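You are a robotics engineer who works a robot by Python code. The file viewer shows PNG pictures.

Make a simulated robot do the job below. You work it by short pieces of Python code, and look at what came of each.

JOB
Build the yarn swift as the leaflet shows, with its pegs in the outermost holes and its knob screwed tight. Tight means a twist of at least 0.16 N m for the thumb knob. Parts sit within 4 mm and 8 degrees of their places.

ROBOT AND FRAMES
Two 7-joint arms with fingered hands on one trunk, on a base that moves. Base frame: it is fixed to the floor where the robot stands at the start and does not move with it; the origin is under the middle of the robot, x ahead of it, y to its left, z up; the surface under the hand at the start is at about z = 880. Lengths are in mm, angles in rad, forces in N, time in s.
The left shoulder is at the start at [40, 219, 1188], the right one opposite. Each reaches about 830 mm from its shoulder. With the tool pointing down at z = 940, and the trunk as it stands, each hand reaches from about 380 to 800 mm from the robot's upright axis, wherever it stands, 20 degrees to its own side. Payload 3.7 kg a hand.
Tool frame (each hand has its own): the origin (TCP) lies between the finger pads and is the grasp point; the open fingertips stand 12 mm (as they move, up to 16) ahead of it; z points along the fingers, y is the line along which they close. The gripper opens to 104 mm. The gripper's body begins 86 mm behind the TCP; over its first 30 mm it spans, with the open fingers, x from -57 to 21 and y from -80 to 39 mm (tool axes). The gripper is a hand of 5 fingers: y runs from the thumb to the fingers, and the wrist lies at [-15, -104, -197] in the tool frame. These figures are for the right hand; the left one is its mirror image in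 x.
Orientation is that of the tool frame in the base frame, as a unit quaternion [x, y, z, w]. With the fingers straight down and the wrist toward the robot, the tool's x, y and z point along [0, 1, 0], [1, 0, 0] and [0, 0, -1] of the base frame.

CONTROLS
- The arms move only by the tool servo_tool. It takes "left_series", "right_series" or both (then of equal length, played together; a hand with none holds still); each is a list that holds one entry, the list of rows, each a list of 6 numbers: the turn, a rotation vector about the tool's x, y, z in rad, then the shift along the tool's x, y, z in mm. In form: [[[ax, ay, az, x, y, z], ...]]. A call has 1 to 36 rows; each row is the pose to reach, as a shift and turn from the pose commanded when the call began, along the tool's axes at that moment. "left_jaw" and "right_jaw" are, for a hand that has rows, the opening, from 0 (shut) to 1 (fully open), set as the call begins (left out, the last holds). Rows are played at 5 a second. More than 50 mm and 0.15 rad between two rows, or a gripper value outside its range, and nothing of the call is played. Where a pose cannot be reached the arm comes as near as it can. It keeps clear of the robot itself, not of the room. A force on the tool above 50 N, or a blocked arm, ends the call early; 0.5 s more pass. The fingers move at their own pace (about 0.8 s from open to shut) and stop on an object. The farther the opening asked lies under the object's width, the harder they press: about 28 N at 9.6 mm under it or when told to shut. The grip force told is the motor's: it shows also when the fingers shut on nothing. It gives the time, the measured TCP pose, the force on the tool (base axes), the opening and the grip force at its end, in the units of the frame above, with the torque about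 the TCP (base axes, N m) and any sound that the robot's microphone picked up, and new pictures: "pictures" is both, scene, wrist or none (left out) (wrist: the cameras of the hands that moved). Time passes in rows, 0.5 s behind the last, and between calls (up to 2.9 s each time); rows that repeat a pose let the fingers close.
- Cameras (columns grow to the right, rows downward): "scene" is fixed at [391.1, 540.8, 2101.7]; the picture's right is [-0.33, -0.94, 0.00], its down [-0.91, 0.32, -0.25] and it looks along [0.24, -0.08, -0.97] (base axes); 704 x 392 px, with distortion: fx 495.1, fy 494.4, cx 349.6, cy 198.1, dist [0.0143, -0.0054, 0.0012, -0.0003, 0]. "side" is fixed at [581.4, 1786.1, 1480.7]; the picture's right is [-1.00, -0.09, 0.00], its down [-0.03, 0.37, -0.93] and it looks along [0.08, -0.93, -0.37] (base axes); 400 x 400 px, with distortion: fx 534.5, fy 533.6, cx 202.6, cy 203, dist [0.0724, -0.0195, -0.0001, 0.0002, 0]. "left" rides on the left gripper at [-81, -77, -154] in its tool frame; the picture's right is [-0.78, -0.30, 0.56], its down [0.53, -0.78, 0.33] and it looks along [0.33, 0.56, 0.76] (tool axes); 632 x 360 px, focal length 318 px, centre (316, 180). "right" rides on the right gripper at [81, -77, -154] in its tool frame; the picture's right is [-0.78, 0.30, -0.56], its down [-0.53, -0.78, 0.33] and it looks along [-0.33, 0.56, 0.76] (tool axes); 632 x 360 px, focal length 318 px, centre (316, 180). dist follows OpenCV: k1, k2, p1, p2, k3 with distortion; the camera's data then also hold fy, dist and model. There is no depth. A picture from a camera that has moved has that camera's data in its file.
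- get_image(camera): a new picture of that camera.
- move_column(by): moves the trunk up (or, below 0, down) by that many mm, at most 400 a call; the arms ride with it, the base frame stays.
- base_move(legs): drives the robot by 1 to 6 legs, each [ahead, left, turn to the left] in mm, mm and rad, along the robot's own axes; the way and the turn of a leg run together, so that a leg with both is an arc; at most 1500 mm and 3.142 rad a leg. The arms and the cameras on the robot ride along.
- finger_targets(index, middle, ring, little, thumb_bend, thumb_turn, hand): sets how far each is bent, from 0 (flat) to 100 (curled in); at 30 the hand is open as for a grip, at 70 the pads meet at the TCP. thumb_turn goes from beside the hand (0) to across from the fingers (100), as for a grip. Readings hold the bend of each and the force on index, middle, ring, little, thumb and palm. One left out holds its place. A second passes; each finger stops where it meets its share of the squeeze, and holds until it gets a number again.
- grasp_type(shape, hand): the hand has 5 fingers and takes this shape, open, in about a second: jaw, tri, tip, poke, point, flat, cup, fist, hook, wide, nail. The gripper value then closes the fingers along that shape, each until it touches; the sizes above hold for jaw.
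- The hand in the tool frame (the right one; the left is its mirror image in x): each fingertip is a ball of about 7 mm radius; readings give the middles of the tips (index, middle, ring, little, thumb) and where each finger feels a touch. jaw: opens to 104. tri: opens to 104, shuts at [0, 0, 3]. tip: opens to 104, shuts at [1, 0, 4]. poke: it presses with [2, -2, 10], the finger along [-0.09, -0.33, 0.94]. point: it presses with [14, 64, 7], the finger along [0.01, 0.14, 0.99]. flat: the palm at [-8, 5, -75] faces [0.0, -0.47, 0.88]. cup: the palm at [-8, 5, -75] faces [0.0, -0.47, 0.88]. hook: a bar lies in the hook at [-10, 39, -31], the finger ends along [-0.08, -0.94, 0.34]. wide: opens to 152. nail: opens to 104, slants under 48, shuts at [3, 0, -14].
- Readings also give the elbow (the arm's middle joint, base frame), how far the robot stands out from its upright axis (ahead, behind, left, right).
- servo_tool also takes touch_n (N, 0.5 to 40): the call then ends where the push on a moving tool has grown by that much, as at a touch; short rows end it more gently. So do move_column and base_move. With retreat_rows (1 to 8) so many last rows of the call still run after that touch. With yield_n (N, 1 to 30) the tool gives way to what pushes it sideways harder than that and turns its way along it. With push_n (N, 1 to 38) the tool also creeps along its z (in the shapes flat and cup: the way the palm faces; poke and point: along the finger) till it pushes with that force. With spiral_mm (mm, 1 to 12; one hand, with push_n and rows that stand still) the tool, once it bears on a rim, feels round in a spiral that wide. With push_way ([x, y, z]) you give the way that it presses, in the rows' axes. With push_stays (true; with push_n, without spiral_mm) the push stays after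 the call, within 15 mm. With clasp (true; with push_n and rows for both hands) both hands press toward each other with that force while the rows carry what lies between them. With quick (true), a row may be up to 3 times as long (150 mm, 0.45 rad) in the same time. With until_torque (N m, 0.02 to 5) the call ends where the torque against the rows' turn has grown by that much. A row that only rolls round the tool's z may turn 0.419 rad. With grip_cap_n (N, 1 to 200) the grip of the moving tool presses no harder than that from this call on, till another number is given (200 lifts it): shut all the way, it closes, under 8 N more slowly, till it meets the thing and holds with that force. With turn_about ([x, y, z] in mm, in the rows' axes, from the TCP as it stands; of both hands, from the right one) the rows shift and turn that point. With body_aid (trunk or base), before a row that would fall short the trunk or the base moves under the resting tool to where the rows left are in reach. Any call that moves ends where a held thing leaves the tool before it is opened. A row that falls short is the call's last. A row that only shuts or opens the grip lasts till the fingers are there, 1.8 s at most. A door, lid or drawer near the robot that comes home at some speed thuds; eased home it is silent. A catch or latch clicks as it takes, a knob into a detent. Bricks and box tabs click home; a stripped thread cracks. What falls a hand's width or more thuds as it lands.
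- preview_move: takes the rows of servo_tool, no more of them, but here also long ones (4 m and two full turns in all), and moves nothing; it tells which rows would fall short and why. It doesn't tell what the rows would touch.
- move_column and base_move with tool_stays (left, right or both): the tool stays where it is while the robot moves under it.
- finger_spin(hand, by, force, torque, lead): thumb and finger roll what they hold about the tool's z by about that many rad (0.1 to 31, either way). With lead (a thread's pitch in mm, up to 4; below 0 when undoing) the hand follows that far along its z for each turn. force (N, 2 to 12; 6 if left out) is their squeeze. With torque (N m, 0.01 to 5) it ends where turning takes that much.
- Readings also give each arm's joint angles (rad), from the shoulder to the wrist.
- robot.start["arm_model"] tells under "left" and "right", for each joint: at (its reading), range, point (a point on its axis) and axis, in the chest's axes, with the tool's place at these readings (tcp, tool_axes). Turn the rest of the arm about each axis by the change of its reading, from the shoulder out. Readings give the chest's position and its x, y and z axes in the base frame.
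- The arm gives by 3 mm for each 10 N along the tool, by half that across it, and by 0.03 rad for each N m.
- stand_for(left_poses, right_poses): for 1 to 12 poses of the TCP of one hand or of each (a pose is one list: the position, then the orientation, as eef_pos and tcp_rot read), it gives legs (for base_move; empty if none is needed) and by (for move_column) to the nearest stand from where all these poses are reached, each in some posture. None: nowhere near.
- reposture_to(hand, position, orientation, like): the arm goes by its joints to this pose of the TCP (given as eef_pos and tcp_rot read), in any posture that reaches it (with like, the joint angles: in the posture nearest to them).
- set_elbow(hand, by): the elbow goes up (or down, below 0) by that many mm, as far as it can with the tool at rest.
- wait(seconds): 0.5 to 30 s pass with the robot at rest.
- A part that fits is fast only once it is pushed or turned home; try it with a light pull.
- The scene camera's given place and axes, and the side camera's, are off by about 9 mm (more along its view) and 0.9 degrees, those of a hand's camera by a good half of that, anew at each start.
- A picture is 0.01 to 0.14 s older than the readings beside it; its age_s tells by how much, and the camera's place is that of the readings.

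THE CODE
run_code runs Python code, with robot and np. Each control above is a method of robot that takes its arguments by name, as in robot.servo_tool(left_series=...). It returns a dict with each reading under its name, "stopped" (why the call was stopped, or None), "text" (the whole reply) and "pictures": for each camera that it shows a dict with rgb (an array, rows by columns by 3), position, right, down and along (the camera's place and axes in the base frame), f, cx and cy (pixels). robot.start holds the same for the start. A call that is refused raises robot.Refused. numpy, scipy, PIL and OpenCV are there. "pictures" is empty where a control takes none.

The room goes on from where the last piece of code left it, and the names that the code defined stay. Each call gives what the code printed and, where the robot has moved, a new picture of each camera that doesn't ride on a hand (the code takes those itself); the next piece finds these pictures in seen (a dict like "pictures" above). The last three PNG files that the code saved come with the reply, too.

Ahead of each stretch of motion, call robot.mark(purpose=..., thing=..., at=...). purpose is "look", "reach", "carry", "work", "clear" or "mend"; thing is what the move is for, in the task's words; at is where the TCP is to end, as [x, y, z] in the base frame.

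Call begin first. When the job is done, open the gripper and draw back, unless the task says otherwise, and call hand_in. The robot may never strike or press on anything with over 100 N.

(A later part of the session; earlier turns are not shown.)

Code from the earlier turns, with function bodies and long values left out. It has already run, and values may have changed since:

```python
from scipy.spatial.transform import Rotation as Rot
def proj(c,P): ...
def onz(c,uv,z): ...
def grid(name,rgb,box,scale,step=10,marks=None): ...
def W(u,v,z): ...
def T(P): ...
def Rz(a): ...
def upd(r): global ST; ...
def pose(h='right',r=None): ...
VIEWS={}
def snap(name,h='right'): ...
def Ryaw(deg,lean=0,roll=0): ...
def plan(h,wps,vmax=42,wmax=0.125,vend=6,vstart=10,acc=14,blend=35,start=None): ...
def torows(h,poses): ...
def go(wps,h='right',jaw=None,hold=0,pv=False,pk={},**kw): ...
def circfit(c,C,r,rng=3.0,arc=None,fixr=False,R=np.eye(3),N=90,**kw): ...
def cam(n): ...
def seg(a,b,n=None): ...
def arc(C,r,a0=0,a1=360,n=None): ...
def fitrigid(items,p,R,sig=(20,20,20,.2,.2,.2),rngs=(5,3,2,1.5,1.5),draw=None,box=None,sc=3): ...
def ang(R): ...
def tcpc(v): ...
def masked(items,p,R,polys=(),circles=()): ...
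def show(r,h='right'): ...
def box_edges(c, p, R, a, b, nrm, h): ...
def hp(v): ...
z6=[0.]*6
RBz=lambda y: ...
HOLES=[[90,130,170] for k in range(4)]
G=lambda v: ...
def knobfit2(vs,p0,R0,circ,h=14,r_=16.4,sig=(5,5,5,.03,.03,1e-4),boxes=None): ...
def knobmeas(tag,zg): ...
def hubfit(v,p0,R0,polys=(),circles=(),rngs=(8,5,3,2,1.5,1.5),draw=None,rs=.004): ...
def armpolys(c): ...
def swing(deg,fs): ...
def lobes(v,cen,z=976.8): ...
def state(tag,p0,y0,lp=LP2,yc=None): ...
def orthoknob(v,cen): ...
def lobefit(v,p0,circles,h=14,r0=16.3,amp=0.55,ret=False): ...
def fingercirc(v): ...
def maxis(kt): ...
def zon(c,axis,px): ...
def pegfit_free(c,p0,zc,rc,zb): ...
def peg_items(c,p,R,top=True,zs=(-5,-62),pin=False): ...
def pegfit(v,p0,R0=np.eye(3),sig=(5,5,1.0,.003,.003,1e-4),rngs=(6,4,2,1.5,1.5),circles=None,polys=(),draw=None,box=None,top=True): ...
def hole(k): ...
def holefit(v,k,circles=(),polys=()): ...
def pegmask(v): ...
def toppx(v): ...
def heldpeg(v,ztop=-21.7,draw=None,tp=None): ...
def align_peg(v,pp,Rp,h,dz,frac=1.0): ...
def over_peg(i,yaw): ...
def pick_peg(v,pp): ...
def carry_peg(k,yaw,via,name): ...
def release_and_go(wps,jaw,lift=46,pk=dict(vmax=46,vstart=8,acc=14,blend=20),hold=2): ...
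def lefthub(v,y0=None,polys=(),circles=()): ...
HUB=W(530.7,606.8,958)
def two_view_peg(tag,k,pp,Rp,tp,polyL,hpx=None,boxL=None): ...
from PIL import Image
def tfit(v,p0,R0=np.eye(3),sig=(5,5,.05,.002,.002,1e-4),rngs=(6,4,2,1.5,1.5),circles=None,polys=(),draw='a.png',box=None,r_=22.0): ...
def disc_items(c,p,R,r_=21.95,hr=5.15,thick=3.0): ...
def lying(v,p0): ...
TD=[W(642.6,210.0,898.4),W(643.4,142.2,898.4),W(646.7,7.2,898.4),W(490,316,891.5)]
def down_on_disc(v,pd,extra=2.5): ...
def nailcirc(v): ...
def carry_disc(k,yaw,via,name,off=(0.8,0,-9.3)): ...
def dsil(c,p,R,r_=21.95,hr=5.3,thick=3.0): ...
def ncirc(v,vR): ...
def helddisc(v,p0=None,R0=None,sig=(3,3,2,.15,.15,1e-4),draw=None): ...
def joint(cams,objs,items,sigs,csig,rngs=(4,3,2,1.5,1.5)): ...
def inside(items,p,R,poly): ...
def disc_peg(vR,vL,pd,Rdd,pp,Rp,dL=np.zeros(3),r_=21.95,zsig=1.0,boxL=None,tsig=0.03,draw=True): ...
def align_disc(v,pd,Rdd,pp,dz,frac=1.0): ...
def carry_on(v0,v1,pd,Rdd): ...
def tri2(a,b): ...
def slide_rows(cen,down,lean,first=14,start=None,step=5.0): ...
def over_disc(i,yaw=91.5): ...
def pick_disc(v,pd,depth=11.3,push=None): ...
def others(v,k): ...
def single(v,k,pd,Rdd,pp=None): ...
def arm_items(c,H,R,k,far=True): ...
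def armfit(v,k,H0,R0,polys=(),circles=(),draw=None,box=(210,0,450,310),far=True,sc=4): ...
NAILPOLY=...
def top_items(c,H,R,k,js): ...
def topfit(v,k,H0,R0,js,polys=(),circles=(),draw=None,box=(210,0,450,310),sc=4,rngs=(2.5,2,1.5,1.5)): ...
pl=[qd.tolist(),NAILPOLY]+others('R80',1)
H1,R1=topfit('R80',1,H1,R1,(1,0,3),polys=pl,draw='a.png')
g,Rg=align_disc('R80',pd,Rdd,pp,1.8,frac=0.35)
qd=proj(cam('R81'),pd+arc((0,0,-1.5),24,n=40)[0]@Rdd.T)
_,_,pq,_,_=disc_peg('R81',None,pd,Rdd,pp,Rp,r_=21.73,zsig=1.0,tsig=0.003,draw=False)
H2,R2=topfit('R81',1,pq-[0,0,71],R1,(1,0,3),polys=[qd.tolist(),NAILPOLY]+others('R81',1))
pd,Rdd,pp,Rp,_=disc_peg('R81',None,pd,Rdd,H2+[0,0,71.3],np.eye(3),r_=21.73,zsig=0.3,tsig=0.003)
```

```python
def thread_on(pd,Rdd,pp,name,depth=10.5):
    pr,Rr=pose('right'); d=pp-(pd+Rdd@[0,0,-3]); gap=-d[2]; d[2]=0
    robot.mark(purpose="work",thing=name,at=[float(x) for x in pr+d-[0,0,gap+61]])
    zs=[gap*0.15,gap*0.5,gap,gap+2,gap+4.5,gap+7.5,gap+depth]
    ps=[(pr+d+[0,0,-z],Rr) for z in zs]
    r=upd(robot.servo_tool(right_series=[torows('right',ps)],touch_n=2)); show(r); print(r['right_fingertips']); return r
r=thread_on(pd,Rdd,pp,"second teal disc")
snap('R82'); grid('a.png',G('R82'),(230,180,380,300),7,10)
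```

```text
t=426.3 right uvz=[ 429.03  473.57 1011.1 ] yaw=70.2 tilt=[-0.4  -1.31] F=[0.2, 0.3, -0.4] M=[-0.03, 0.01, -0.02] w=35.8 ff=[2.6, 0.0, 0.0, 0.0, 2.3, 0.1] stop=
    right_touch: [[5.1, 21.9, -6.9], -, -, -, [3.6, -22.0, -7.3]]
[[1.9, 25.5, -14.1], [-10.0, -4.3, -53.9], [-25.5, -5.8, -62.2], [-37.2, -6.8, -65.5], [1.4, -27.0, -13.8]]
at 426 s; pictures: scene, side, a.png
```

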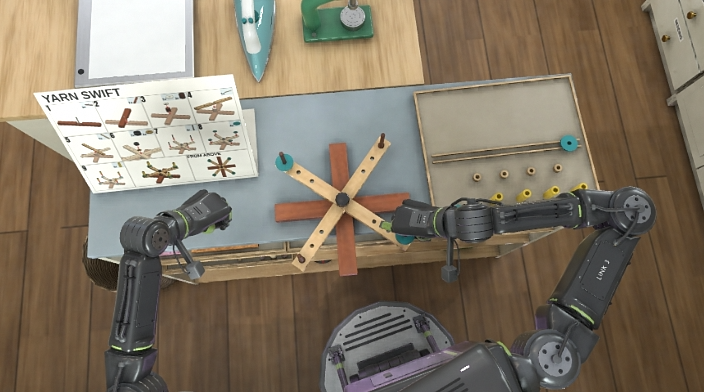

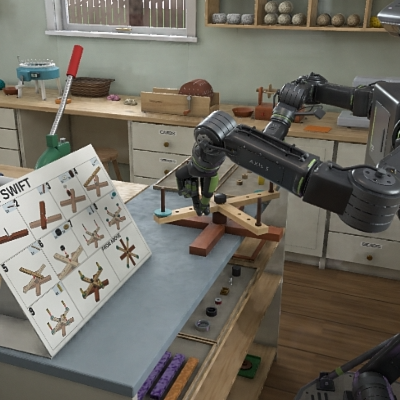

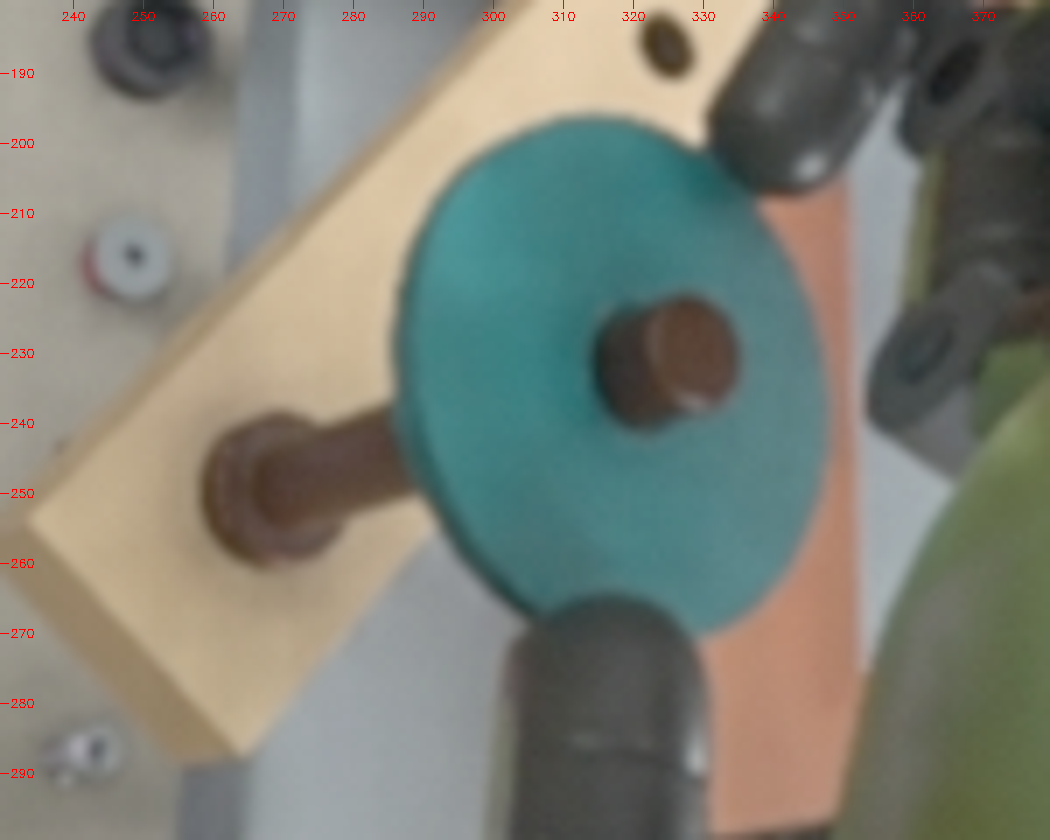

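```python
pr,Rr=pose('right'); cen=pr+Rr@[3.8,-0.9,-7.5]
ps=slide_rows(cen,50,3.3); print(ps[-1][1].T@[0,0,1])
r=upd(robot.servo_tool(right_series=[torows('right',ps)],touch_n=2)); show(r)
snap('R83'); grid('b.png',G('R83'),(250,170,400,290),7,10)
assert not r['stopped']
DISCON=[3,1]
g,Rd=over_disc(2)
robot.mark(purpose="reach",thing="third teal disc",at=[float(x) for x in g-[0,0,23]])
r=release_and_go([(W(470,400,1046),Ryaw(74)),(W(615,90,990),Ryaw(88)),(g+[0,0,30],Rd),(g,Rd)],0.45,lift=66,pk=dict(vmax=46,vstart=8,acc=12,blend=18))
snap('T3'); snap('L84','left'); lefthub('L84',circles=[(278,112,24)])
pd=lying('T3',TD[2])
grid('a.png',G('T3'),(200,140,420,360),4,20)
```

```text
[ 0.03  0.01 -1.  ]
t=428.6 right uvz=[428.72 471.95 960.6 ] yaw=70.1 tilt=[-0.04  1.81] F=[0.3, -0.2, 0.2] M=[-0.01, 0.01, 0.02] w=35.8 ff=[2.4, 0.1, 0.0, 0.0, 2.5, 0.1] stop=
    right_touch: [[5.1, 22.2, -7.9], -, -, -, [3.5, -21.4, -7.5]]
Traceback (most recent call last):
  File "code188", line 9, in <module>
    r=release_and_go([(W(470,400,1046),Ryaw(74)),(W(615,90,990),Ryaw(88)),(g+[0,0,30],Rd),(g,Rd)],0.45,lift=66,pk=dict(vmax=46,vstart=8,acc=12,blend=18))
  File "code153", line 3, in release_and_go
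    rows=torows('right',ps); t=robot.preview_move(right_series=[rows])['text']; assert t.startswith('every row'),t
                                                                                       ~~~~~~~~~~~~^^^^^^^^^^^^^
AssertionError: right hand would fall short: row 17, 18, 19, 20 (row 17: the arm is stretched; short by 5.0 mm and 0.0 rad; no clear posture reaches the last pose from here; it does with the base 0.0 mm ahead and -100.0 to the left; it does with the tool turned by [-0.122, -0.506, 0.0] rad about the base axes; with body_aid the robot looks for a place from which the rows are in reach)
right fingertips at the last pose, as now bent (base frame): [[632.0, -126.0, 922.0], [636.0, -157.0, 962.0], [651.0, -162.0, 970.0], [662.0, -166.0, 975.0], [621.0, -177.0, 922.0]]
at 429 s; pictures: scene, side, b.png
```

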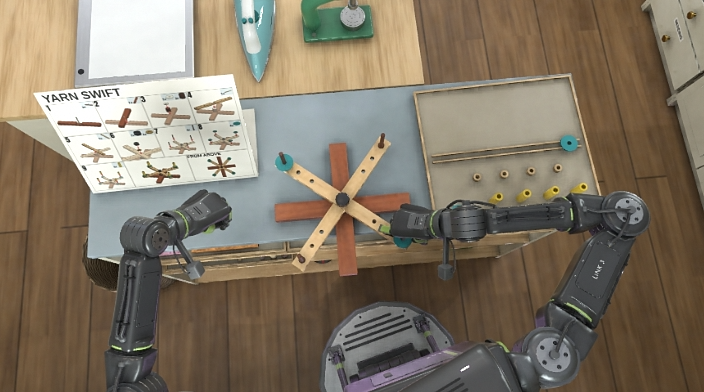

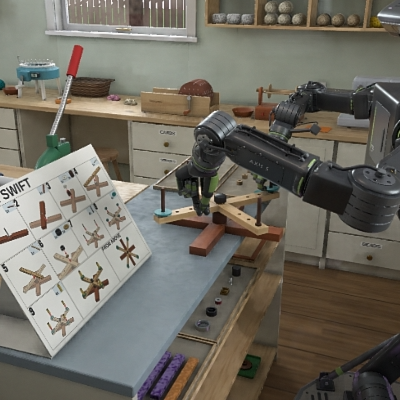

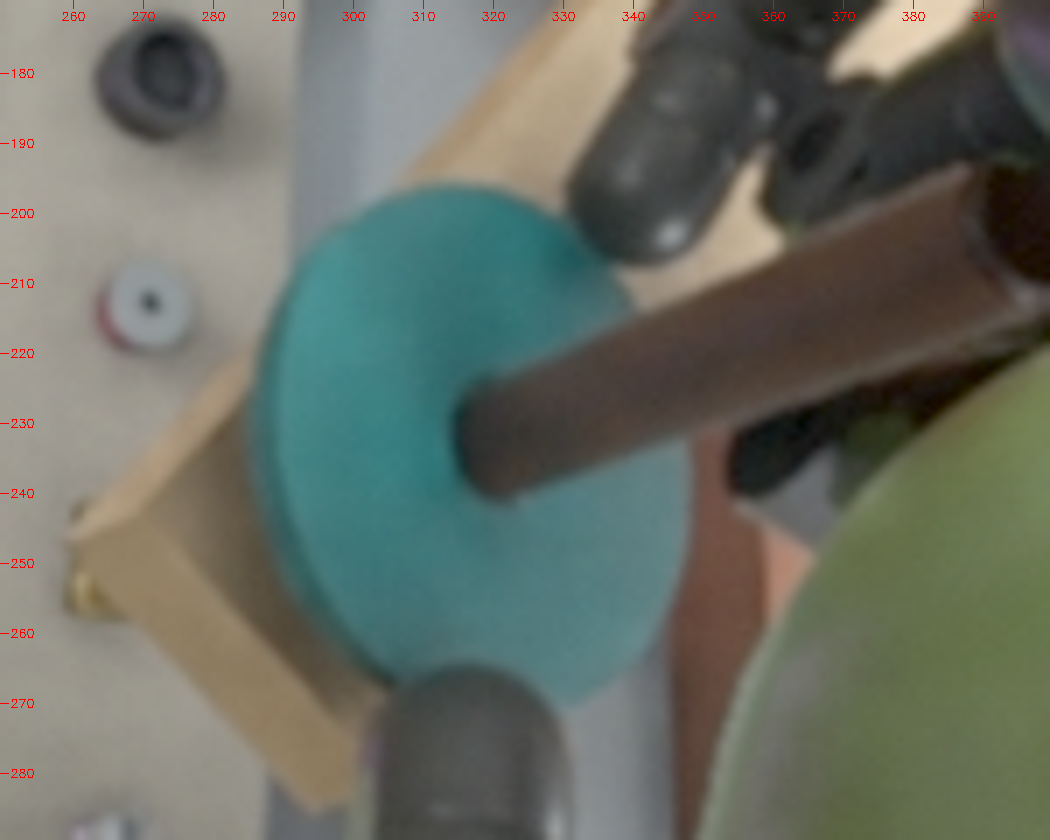

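```python
for y in (40,30,20,5):
    g,Rd=over_disc(2,y); pr,Rr=pose('right')
    ps=plan('right',[(pr+[0,0,84],None),(W(470,400,1046),Ryaw(62)),(W(615,90,1000),Ryaw(y+5)),(g+[0,0,30],Rd),(g-[0,0,25],Rd)],vmax=46,vstart=8,acc=12,blend=18)
    print(y,robot.preview_move(right_series=[torows('right',ps)])['text'][:150])
```

```text
40 every row is in reach
right fingertips at the last pose, as now bent (base frame): [[649.0, -139.0, 897.0], [628.0, -162.0, 937.0], [633.0, -177.0, 94
30 every row is in reach
right fingertips at the last pose, as now bent (base frame): [[651.0, -143.0, 897.0], [626.0, -162.0, 937.0], [628.0, -178.0, 94
20 every row is in reach
right fingertips at the last pose, as now bent (base frame): [[652.0, -147.0, 897.0], [624.0, -161.0, 937.0], [623.0, -178.0, 94
5 every row is in reach
right fingertips at the last pose, as now bent (base frame): [[652.0, -154.0, 897.0], [621.0, -160.0, 937.0], [617.0, -176.0, 94
at 429 s; pictures: scene, side
```

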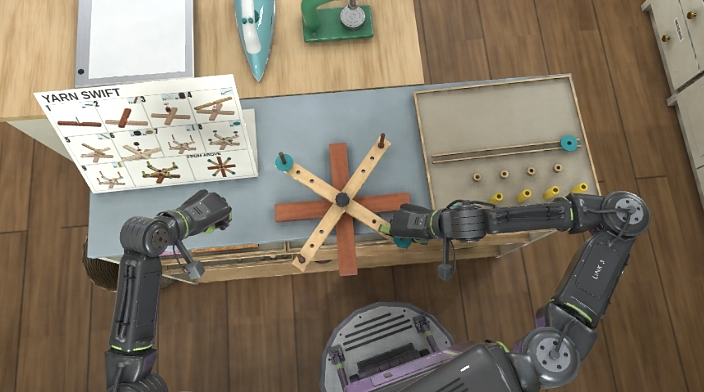

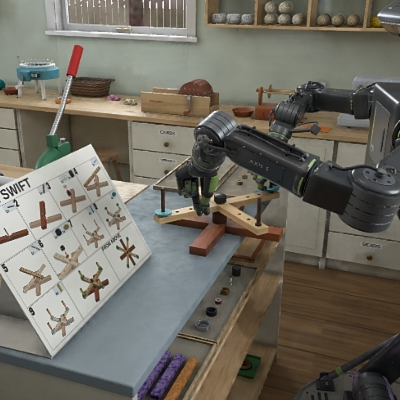

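```python
g,Rd=over_disc(2,28)
robot.mark(purpose="reach",thing="third teal disc",at=[float(x) for x in g-[0,0,23]])
r=release_and_go([(W(470,400,1046),Ryaw(62)),(W(618,80,1000),Ryaw(33)),(g+[0,0,30],Rd),(g,Rd)],0.45,lift=66,pk=dict(vmax=46,vstart=8,acc=12,blend=18))
snap('T3'); snap('L84','left'); lefthub('L84',circles=[(278,112,24)])
pd=lying('T3',TD[2])
grid('a.png',G('T3'),(200,140,420,360),4,20)
```

```text
t=434.2 right uvz=[645.34   7.37 909.8 ] yaw=27.5 tilt=[-0.04  0.32] F=[-0.5, -0.1, -0.6] M=[0.0, -0.02, 0.02] w=47.3 ff=[0.1, 0.0, 0.0, 0.0, 0.0, 0.0] stop=
L84 hub [529.78 606.44 957.02] [-0.21 -0.12 51.14] [0.11 0.21 0.19] [-0.07, 0.02, -0.05, 0.06, -0.09, -0.09, 0.17, 0.22, -0.07, -0.04, 0.13, -0.16, -0.09]
cross [529.94 606.54 901.1 ] [-0.01 -0.02 -0.3 ] [0.1  0.19 0.21] [0.41, 0.42, -0.13, 0.23, 0.12, 0.13, -0.23, 0.03, 0.16, 0.19, -0.29, 0.41]
cross [529.95 606.52 901.07] [-0.01 -0.01 -0.3 ] [0.09 0.18 0.19] [0.38, 0.42, -0.13, 0.24, 0.11, 0.12, -0.23, 0.03, 0.16, 0.19, -0.3, 0.37]
arms to base 51.44134725457484
T3 disc [648.22   5.9  898.4 ] 22.03 0.1 80 hole [648.44   5.8  898.4 ] 5.13 tool [-3.66 -0.02 11.36]
at 434 s; pictures: scene, side, a.png
```

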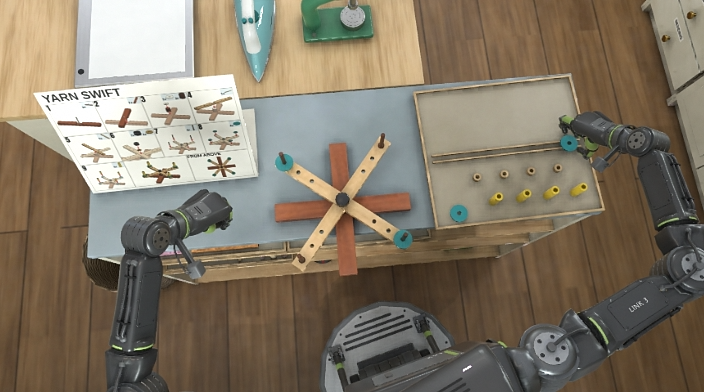

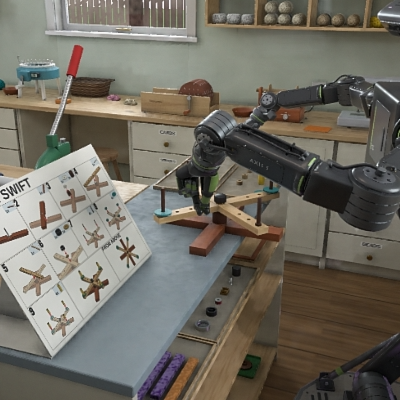

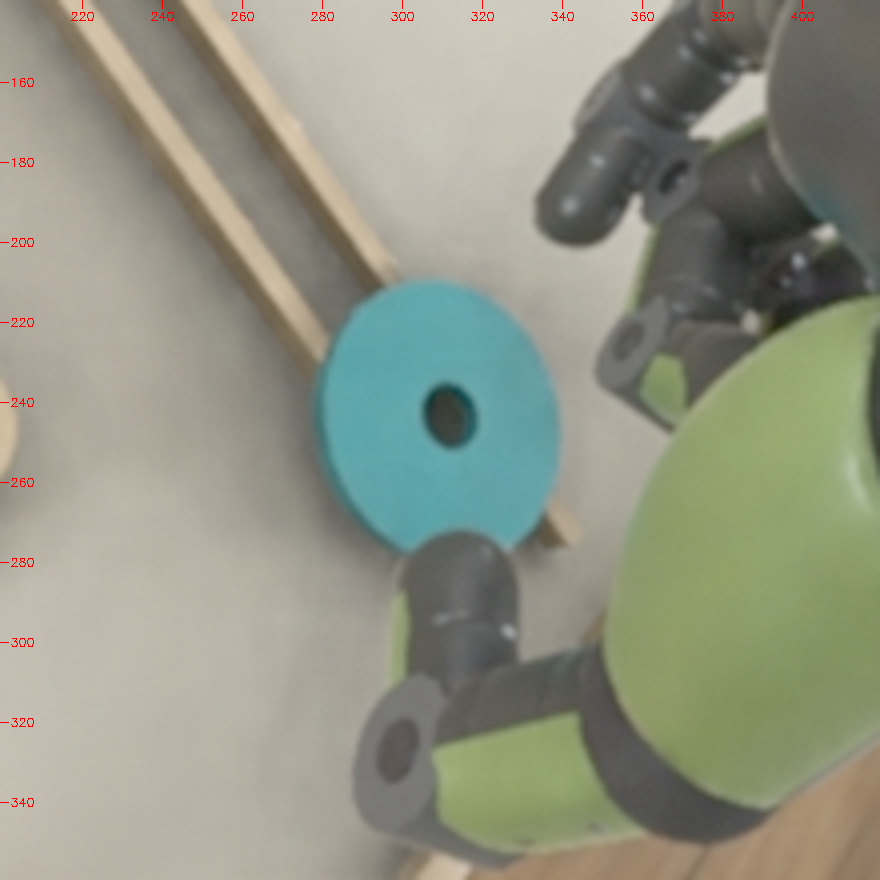

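```python
r=pick_disc('T3',pd,depth=11.9)
snap('T3b'); grid('a.png',G('T3b'),(250,160,400,330),6,10)
c=cam('T3b'); tcv,Rv=tcpc('T3b'); C,r_,e,n=circfit(c,pd,21.9,rng=4); print(Rv.T@(C-tcv),r_)
```

```text
t=436.0 right uvz=[648.26   3.58 886.3 ] yaw=27.6 tilt=[-0.2  0.3] F=[0.2, 0.0, -0.2] M=[0.03, 0.03, -0.01] w=47.3 ff=[0.1, 0.0, 0.1, 0.0, 0.0, 0.0] stop=
[  0.69  -0.26 -11.59] 22.16458142753736
at 436 s; pictures: scene, side, a.png
```

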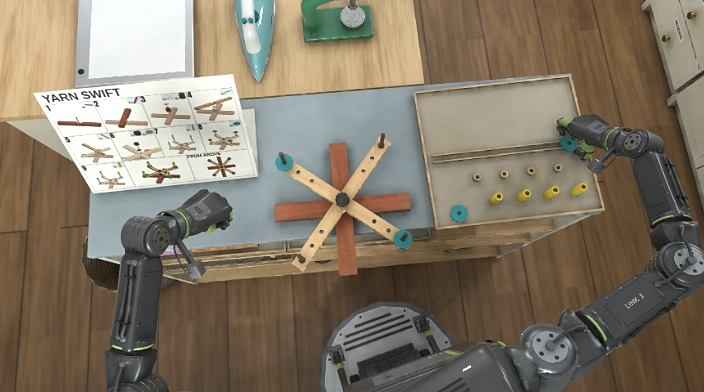

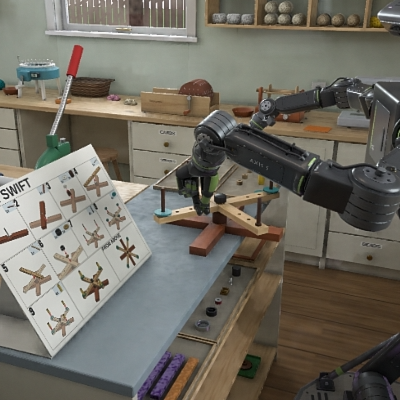

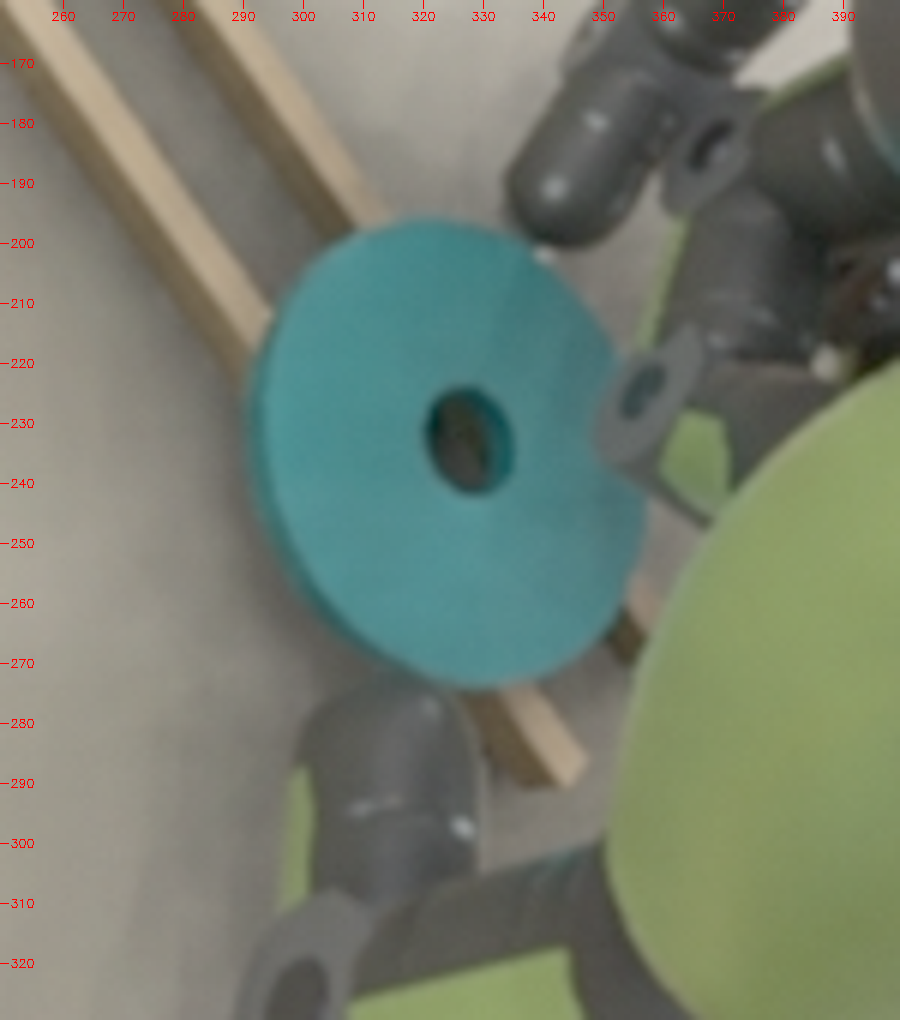

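```python
r=upd(robot.servo_tool(right_series=[[z6]],right_jaw=0,grip_cap_n=5)); show(r)
ff=r['right_finger forces']; assert ff[0]>2 and ff[4]>2 and 34<r['right_width']<44
r=carry_disc(2,55,[(W(650,110,990),Ryaw(34)),(W(660,420,1042),Ryaw(53))],"third teal disc",off=(2.0,0,-9.0))
snap('R85')
pd,Rdd=helddisc('R85',draw='b.png')
Image.fromarray(G('R85')).resize((1264,720)).save('c.png')
```

```text
t=437.1 right uvz=[648.24   3.67 886.4 ] yaw=27.6 tilt=[-0.2  0.3] F=[0.02, 0.45, -0.07] M=[0.0, 0.03, 0.02] w=40.0 ff=[4.3, 0.0, 0.1, 0.0, 4.2, 0.0] stop=
    right_touch: [[2.9, 20.4, -14.1], -, -, -, [1.4, -21.8, -14.2]]
t=439.8 right uvz=[ 652.47  191.39 1002.8 ] yaw=39.4 tilt=[-0.04  0.16] F=[-0.4, -0.2, -0.5] M=[0.02, 0.04, -0.01] w=24.6 ff=[0.0, 0.1, 0.0, 0.0, 0.1, 0.0] stop=stopped in row 12 (right hand): the held thing left the tool; the commanded
    heard: thud
[[1.9, 17.9, -14.3], [-9.5, -3.8, -47.6], [-25.3, -6.5, -55.7], [-36.2, -7.9, -61.4], [1.8, -19.6, -14.6]]
R85 disc top [ 649.24  197.55 1013.72] tilt [1.43 0.25] [0.65 0.18 0.85 1.1  0.9 ] [0.04, 0.01] tool [  3.92  -2.46 -11.41]
at 441 s; pictures: scene, side, b.png, c.png
```

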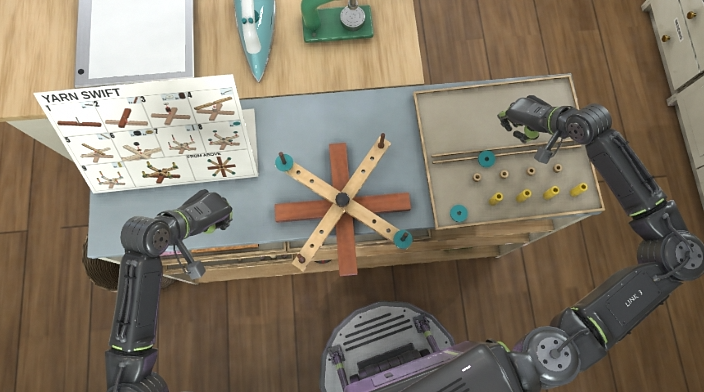

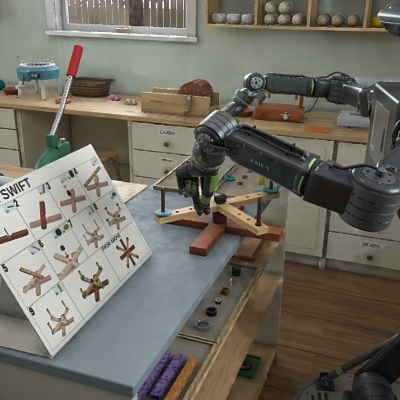

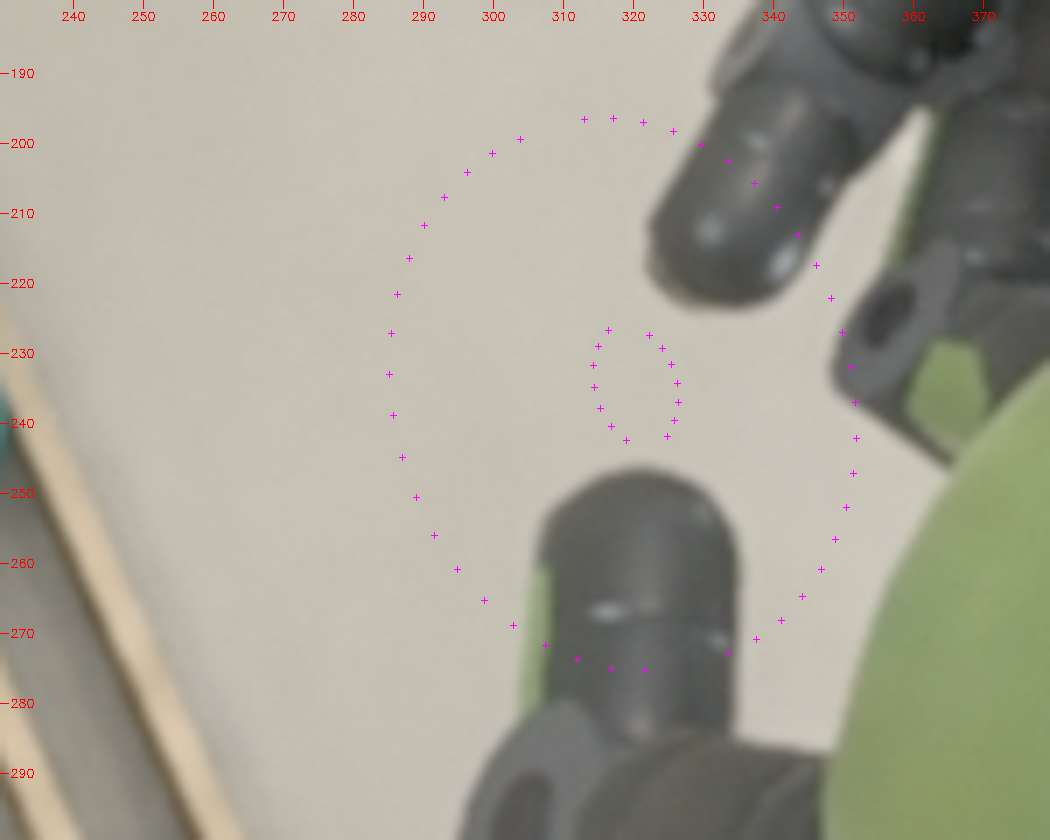

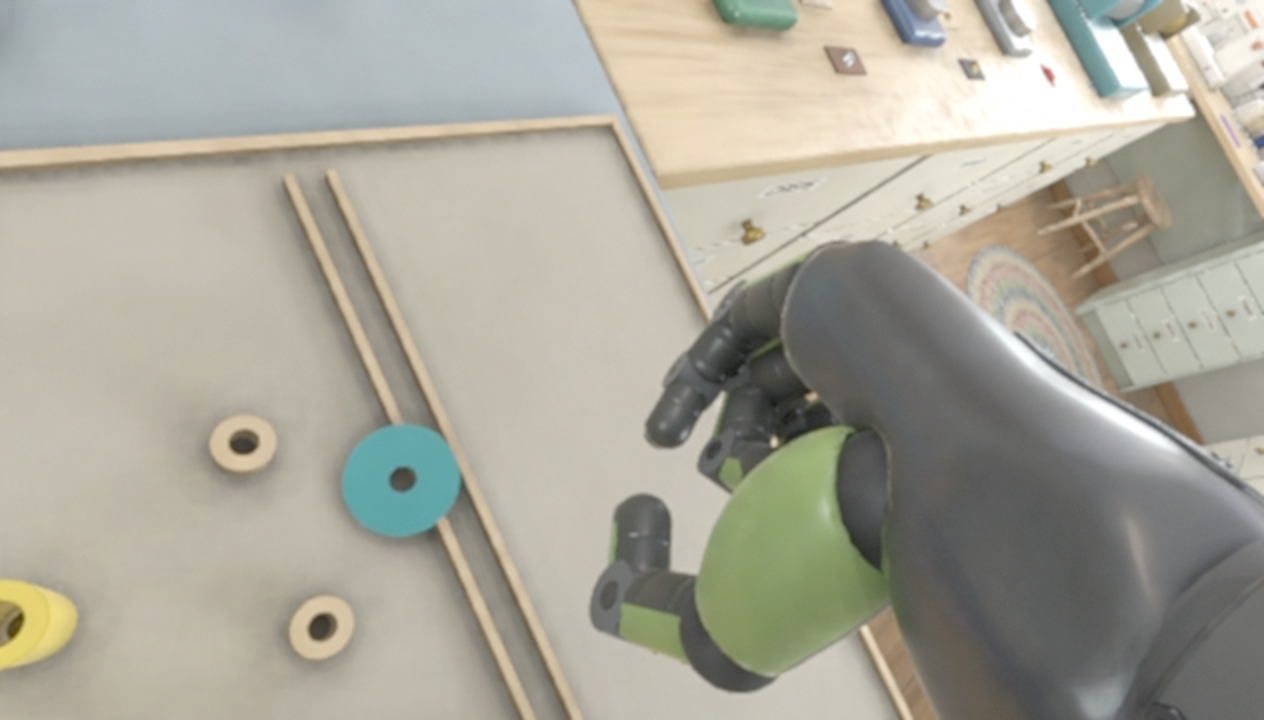

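```python
c=cam('R85'); grid('a.png',G('R85'),(150,190,260,290),9,10)
print(T(onz(c,np.array([201.2,239.5]),897)))
sc_=seen['scene']; grid('b.png',sc_['rgb'],(460,135,520,190),16,10)
for px in ([145,89],[165.5,86.5],[260,352],[285,350]): print(px,T(onz(c,np.array(px,float),895.4)))
```

```text
[623.93 227.78 897.  ]
[145, 89] [628.37 365.   895.4 ]
[165.5, 86.5] [645.71 365.89 895.4 ]
[260, 352] [633.71 127.3  895.4 ]
[285, 350] [653.45 116.5  895.4 ]
at 441 s; pictures: a.png, b.png
```

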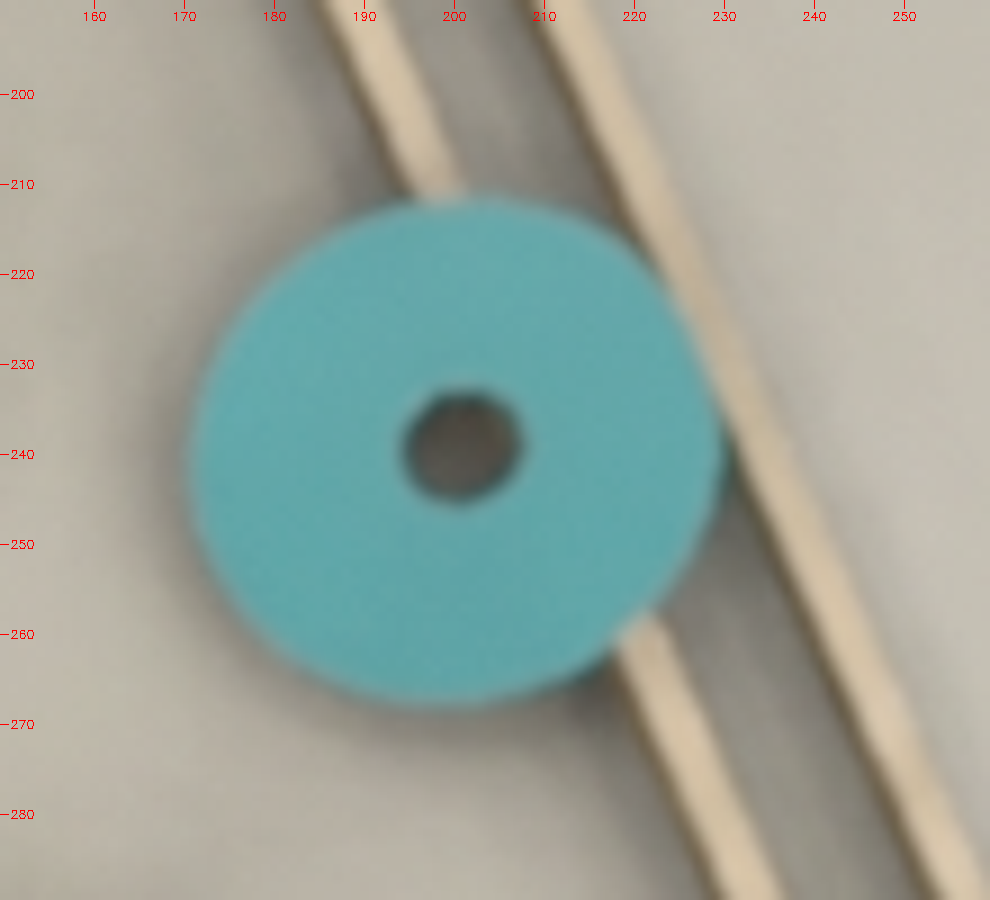

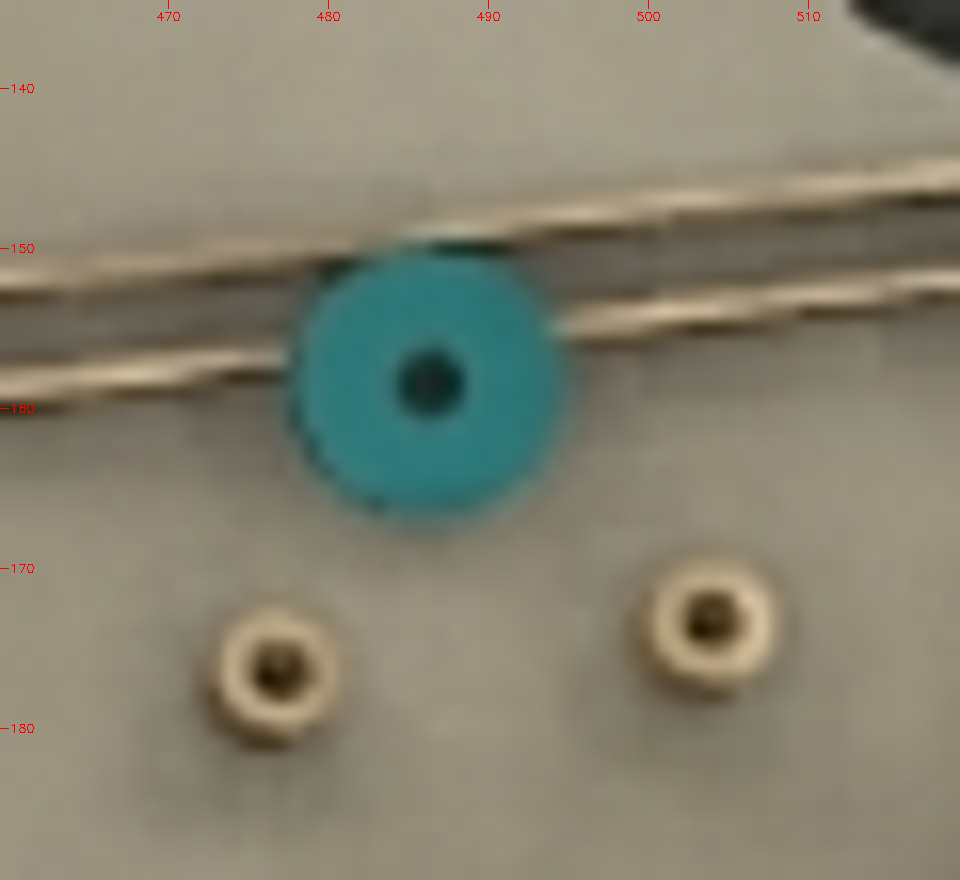

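```python
eu=W(1,0,0)-W(0,0,0); ev=W(0,1,0)-W(0,0,0)
rail=np.cos(np.radians(91.4))*eu+np.sin(np.radians(91.4))*ev
Rtl=Rot.from_rotvec(-np.radians(14.8)*rail).as_matrix(); print('normal',T(Rtl[:,2]*100)-T(np.zeros(3)))
pd=W(623.9,227.8,897.0); c=cam('R85')
C,r_,e,n=circfit(c,pd,21.9,rng=3,R=Rtl); print(T(C),r_,e,n); pd=C
Rd=Rtl@Ryaw(91.4); g=pd-Rd@[1.3,-0.5,6]
robot.mark(purpose="mend",thing="third teal disc",at=[float(x) for x in pd-Rd@[1.3,-0.5,-10.5]])
wr=[(g-Rd[:,2]*35,Rd),(g,Rd)]; pk=dict(vmax=30,wmax=0.13,vstart=8,vend=4,acc=10,blend=15)
t=go(wr,pv=True,pk=pk)['text']; assert t.startswith('every row')
r=go(wr,jaw=0.45,pk=pk)
snap('T3c'); c=cam('T3c'); tcv,Rv=tcpc('T3c')
C,r_,e,n=circfit(c,pd,21.9,rng=5,R=Rtl); C,r_,e,n=circfit(c,C,r_,rng=2,R=Rtl); print(T(C),r_,e,n,'tool',Rv.T@(C-tcv))
grid('a.png',G('T3c'),(240,160,390,330),6,10,marks=proj(c,C+arc((0,0,0),r_,n=40)[0]@Rtl.T))
```

```text
normal [-25.54  -0.62  96.68]
[624.01 228.19 897.03] 22.1662372849521 0.09623704427640191 88
12 every row is in reach
right fingertips at the last pose, as now bent (base frame): [[656.0, 76.0, 912.0], [657.0, 64.0, 949.0], [669.0, 59.0, 962.0], [678.0, 56.0, 970.0], [653.0, 56.0, 915.0]]
t=443.4 right uvz=[624.21 229.09 901.5 ] yaw=91.1 tilt=[  0.23 -15.06] F=[-0.8, -0.1, 0.0] M=[0.02, 0.03, 0.0] w=45.8 ff=[0.0, 0.0, 0.0, 0.0, 0.0, 0.0] stop=
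[626.33 227.22 897.64] 22.373794597655404 0.15272107767652016 76 tool [ 0.21 -2.72  7.36]
at 443 s; pictures: scene, side, a.png
```

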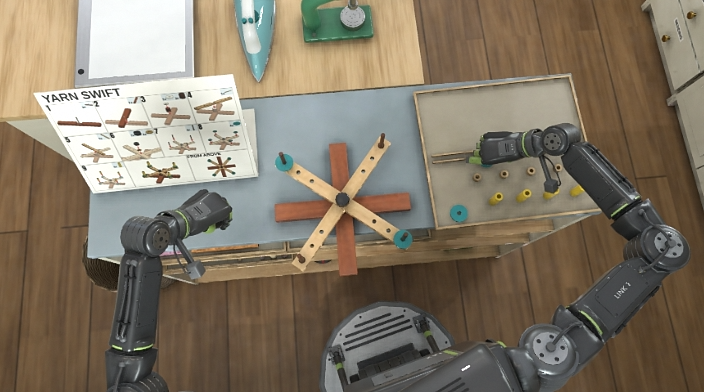

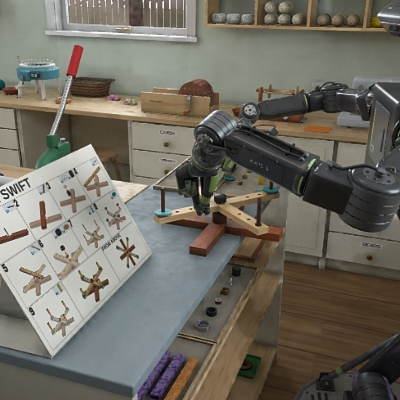

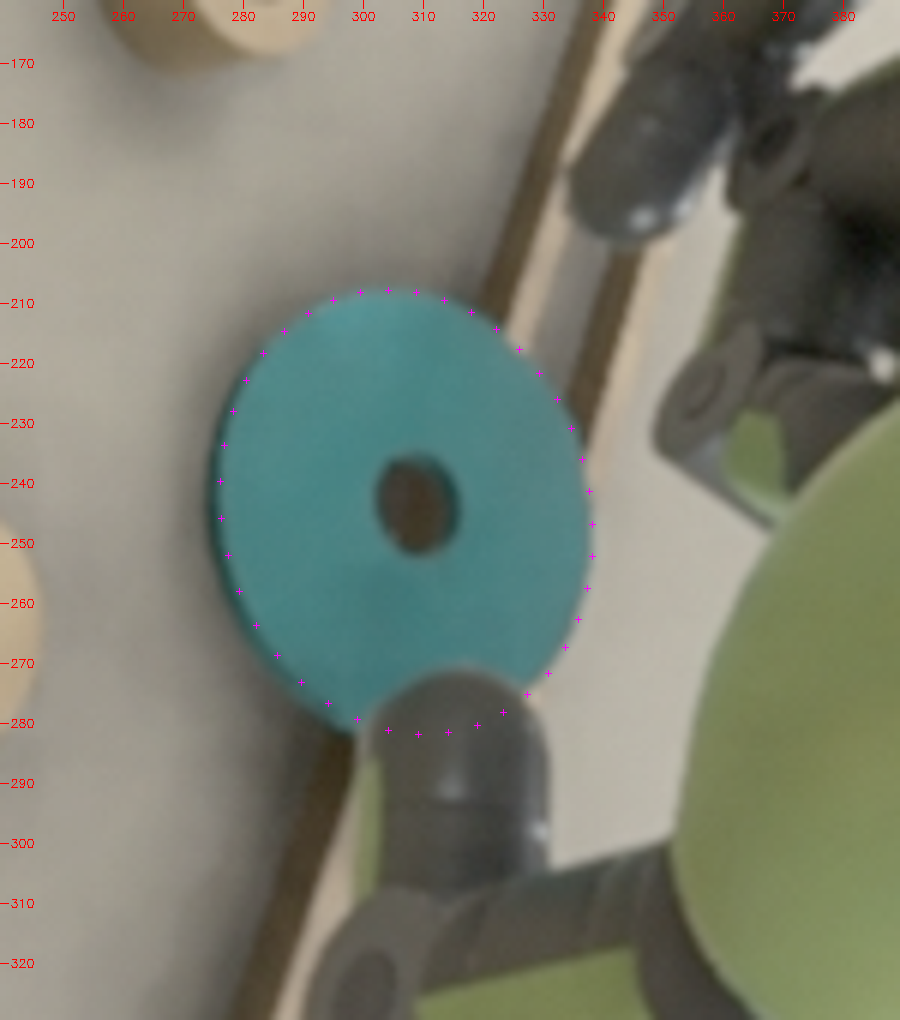

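```python
def sizefit(v,p0,R0=np.eye(3),r_=21.9,draw=None):
    c=cam(v); tcv,Rv=tcpc(v); d=R0.T@(c['position']-p0); a=np.degrees(np.arctan2(d[1],d[0]))
    its=[(c,arc((0,0,0),r_,a+55,a+305,n=90)),(c,arc((0,0,0),5.15,a-70,a+70,n=14))]
    its=masked(its,p0,R0,circles=ncirc(v,v)+[(358,228,13),(368,238,12)])
    p,R,sdv,er=fitrigid(its,p0,R0,sig=(5,5,5,.004,.004,1e-4),rngs=(3,2,1.5,1.5))
    if draw: grid(draw,G(v),(240,160,390,330),6,10,marks=np.vstack([proj(c,p+it[1][0][::2]@R.T) for it in its]))
    print(v,T(p),'tool',Rv.T@(p-tcv),sdv[2].round(2),er); return p
for v_,p_ in (('T1',TD[0]),('T1b',TD[0]),('T2',TD[1]),('T2b',TD[1]),('T3',TD[2]),('T3b',TD[2])):
    C_,r_,e,n=circfit(cam(v_),p_,21.9,rng=5); sizefit(v_,C_)
p3=sizefit('T3c',C,Rtl,draw='a.png')
```

```text
T1 [642.6  210.11 898.49] tool [-0.17 -0.03 33.83] 0.42 [-0.01, -0.43]
T1b [643.62 211.05 899.31] tool [  0.31  -1.82 -12.18] 0.28 [-0.0, -0.01]
T2 [643.86 143.2  898.93] tool [ 0.77 -1.05  7.47] 0.48 [0.03, -0.21]
T2b [645.38 142.14 899.41] tool [  2.19  -2.02 -11.6 ] 0.3 [-0.01, -0.04]
T3 [647.54   6.16 899.5 ] tool [-3.1  -0.5  10.26] 0.57 [-0.03, -0.3]
T3b [647.03   6.66 900.55] tool [  1.9   -1.41 -13.74] 0.32 [-0.02, -0.32]
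T3c [624.32 226.02 900.04] tool [ 1.55 -3.89  4.52] 0.41 [-0.0, -0.02]
at 443 s; pictures: a.png
```

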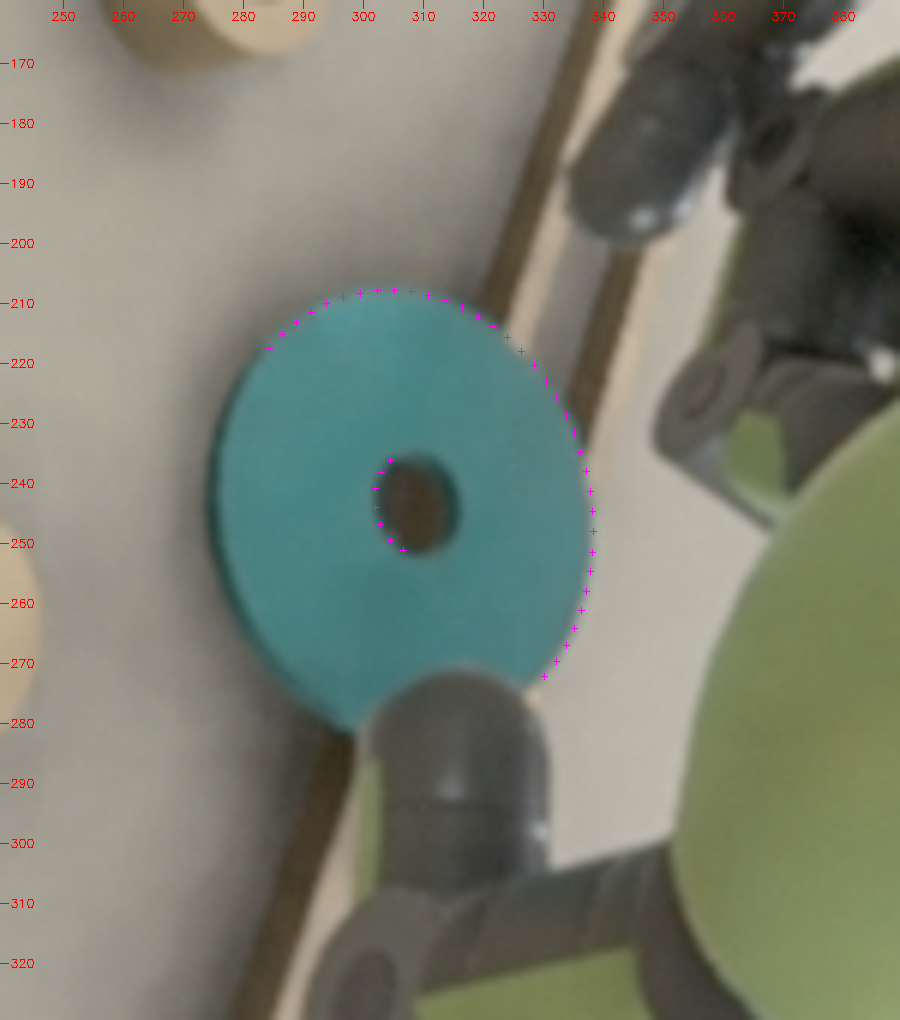

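```python
def down_to(v,p,tgt=(1.6,-1.2,-11.2)):
    tcv,Rv=tcpc(v); t=Rv.T@(p-tcv); dx,dy,D=t-np.array(tgt)
    zs=list(np.linspace(0,D-3,int(np.ceil((D-3)/5))+1)[1:])+[D-1,D]
    rows=[[0,0,0,float(dx*min(1,z/7)),float(dy*min(1,z/7)),float(z)] for z in zs]
    r=upd(robot.servo_tool(right_series=[rows],touch_n=2)); show(r); return r
r=down_to('T3c',p3)
snap('T3d'); C_,r_,e,n=circfit(cam('T3d'),p3,21.9,rng=5,R=Rtl); p3=sizefit('T3d',C_,Rtl,draw='a.png')
```

```text
t=445.4 right uvz=[628.69 225.69 888.2 ] yaw=91.2 tilt=[  0.36 -15.08] F=[-0.7, -0.3, -0.2] M=[-0.02, -0.04, 0.03] w=47.2 ff=[0.0, 0.0, 0.1, 0.0, 0.0, 0.1] stop=stopped in row 5 (right hand): the force on the tool changed by as much as 
T3d [623.69 226.28 898.28] tool [  2.46  -1.64 -10.3 ] 0.28 [-0.03, -0.09]
at 445 s; pictures: scene, side, a.png
```

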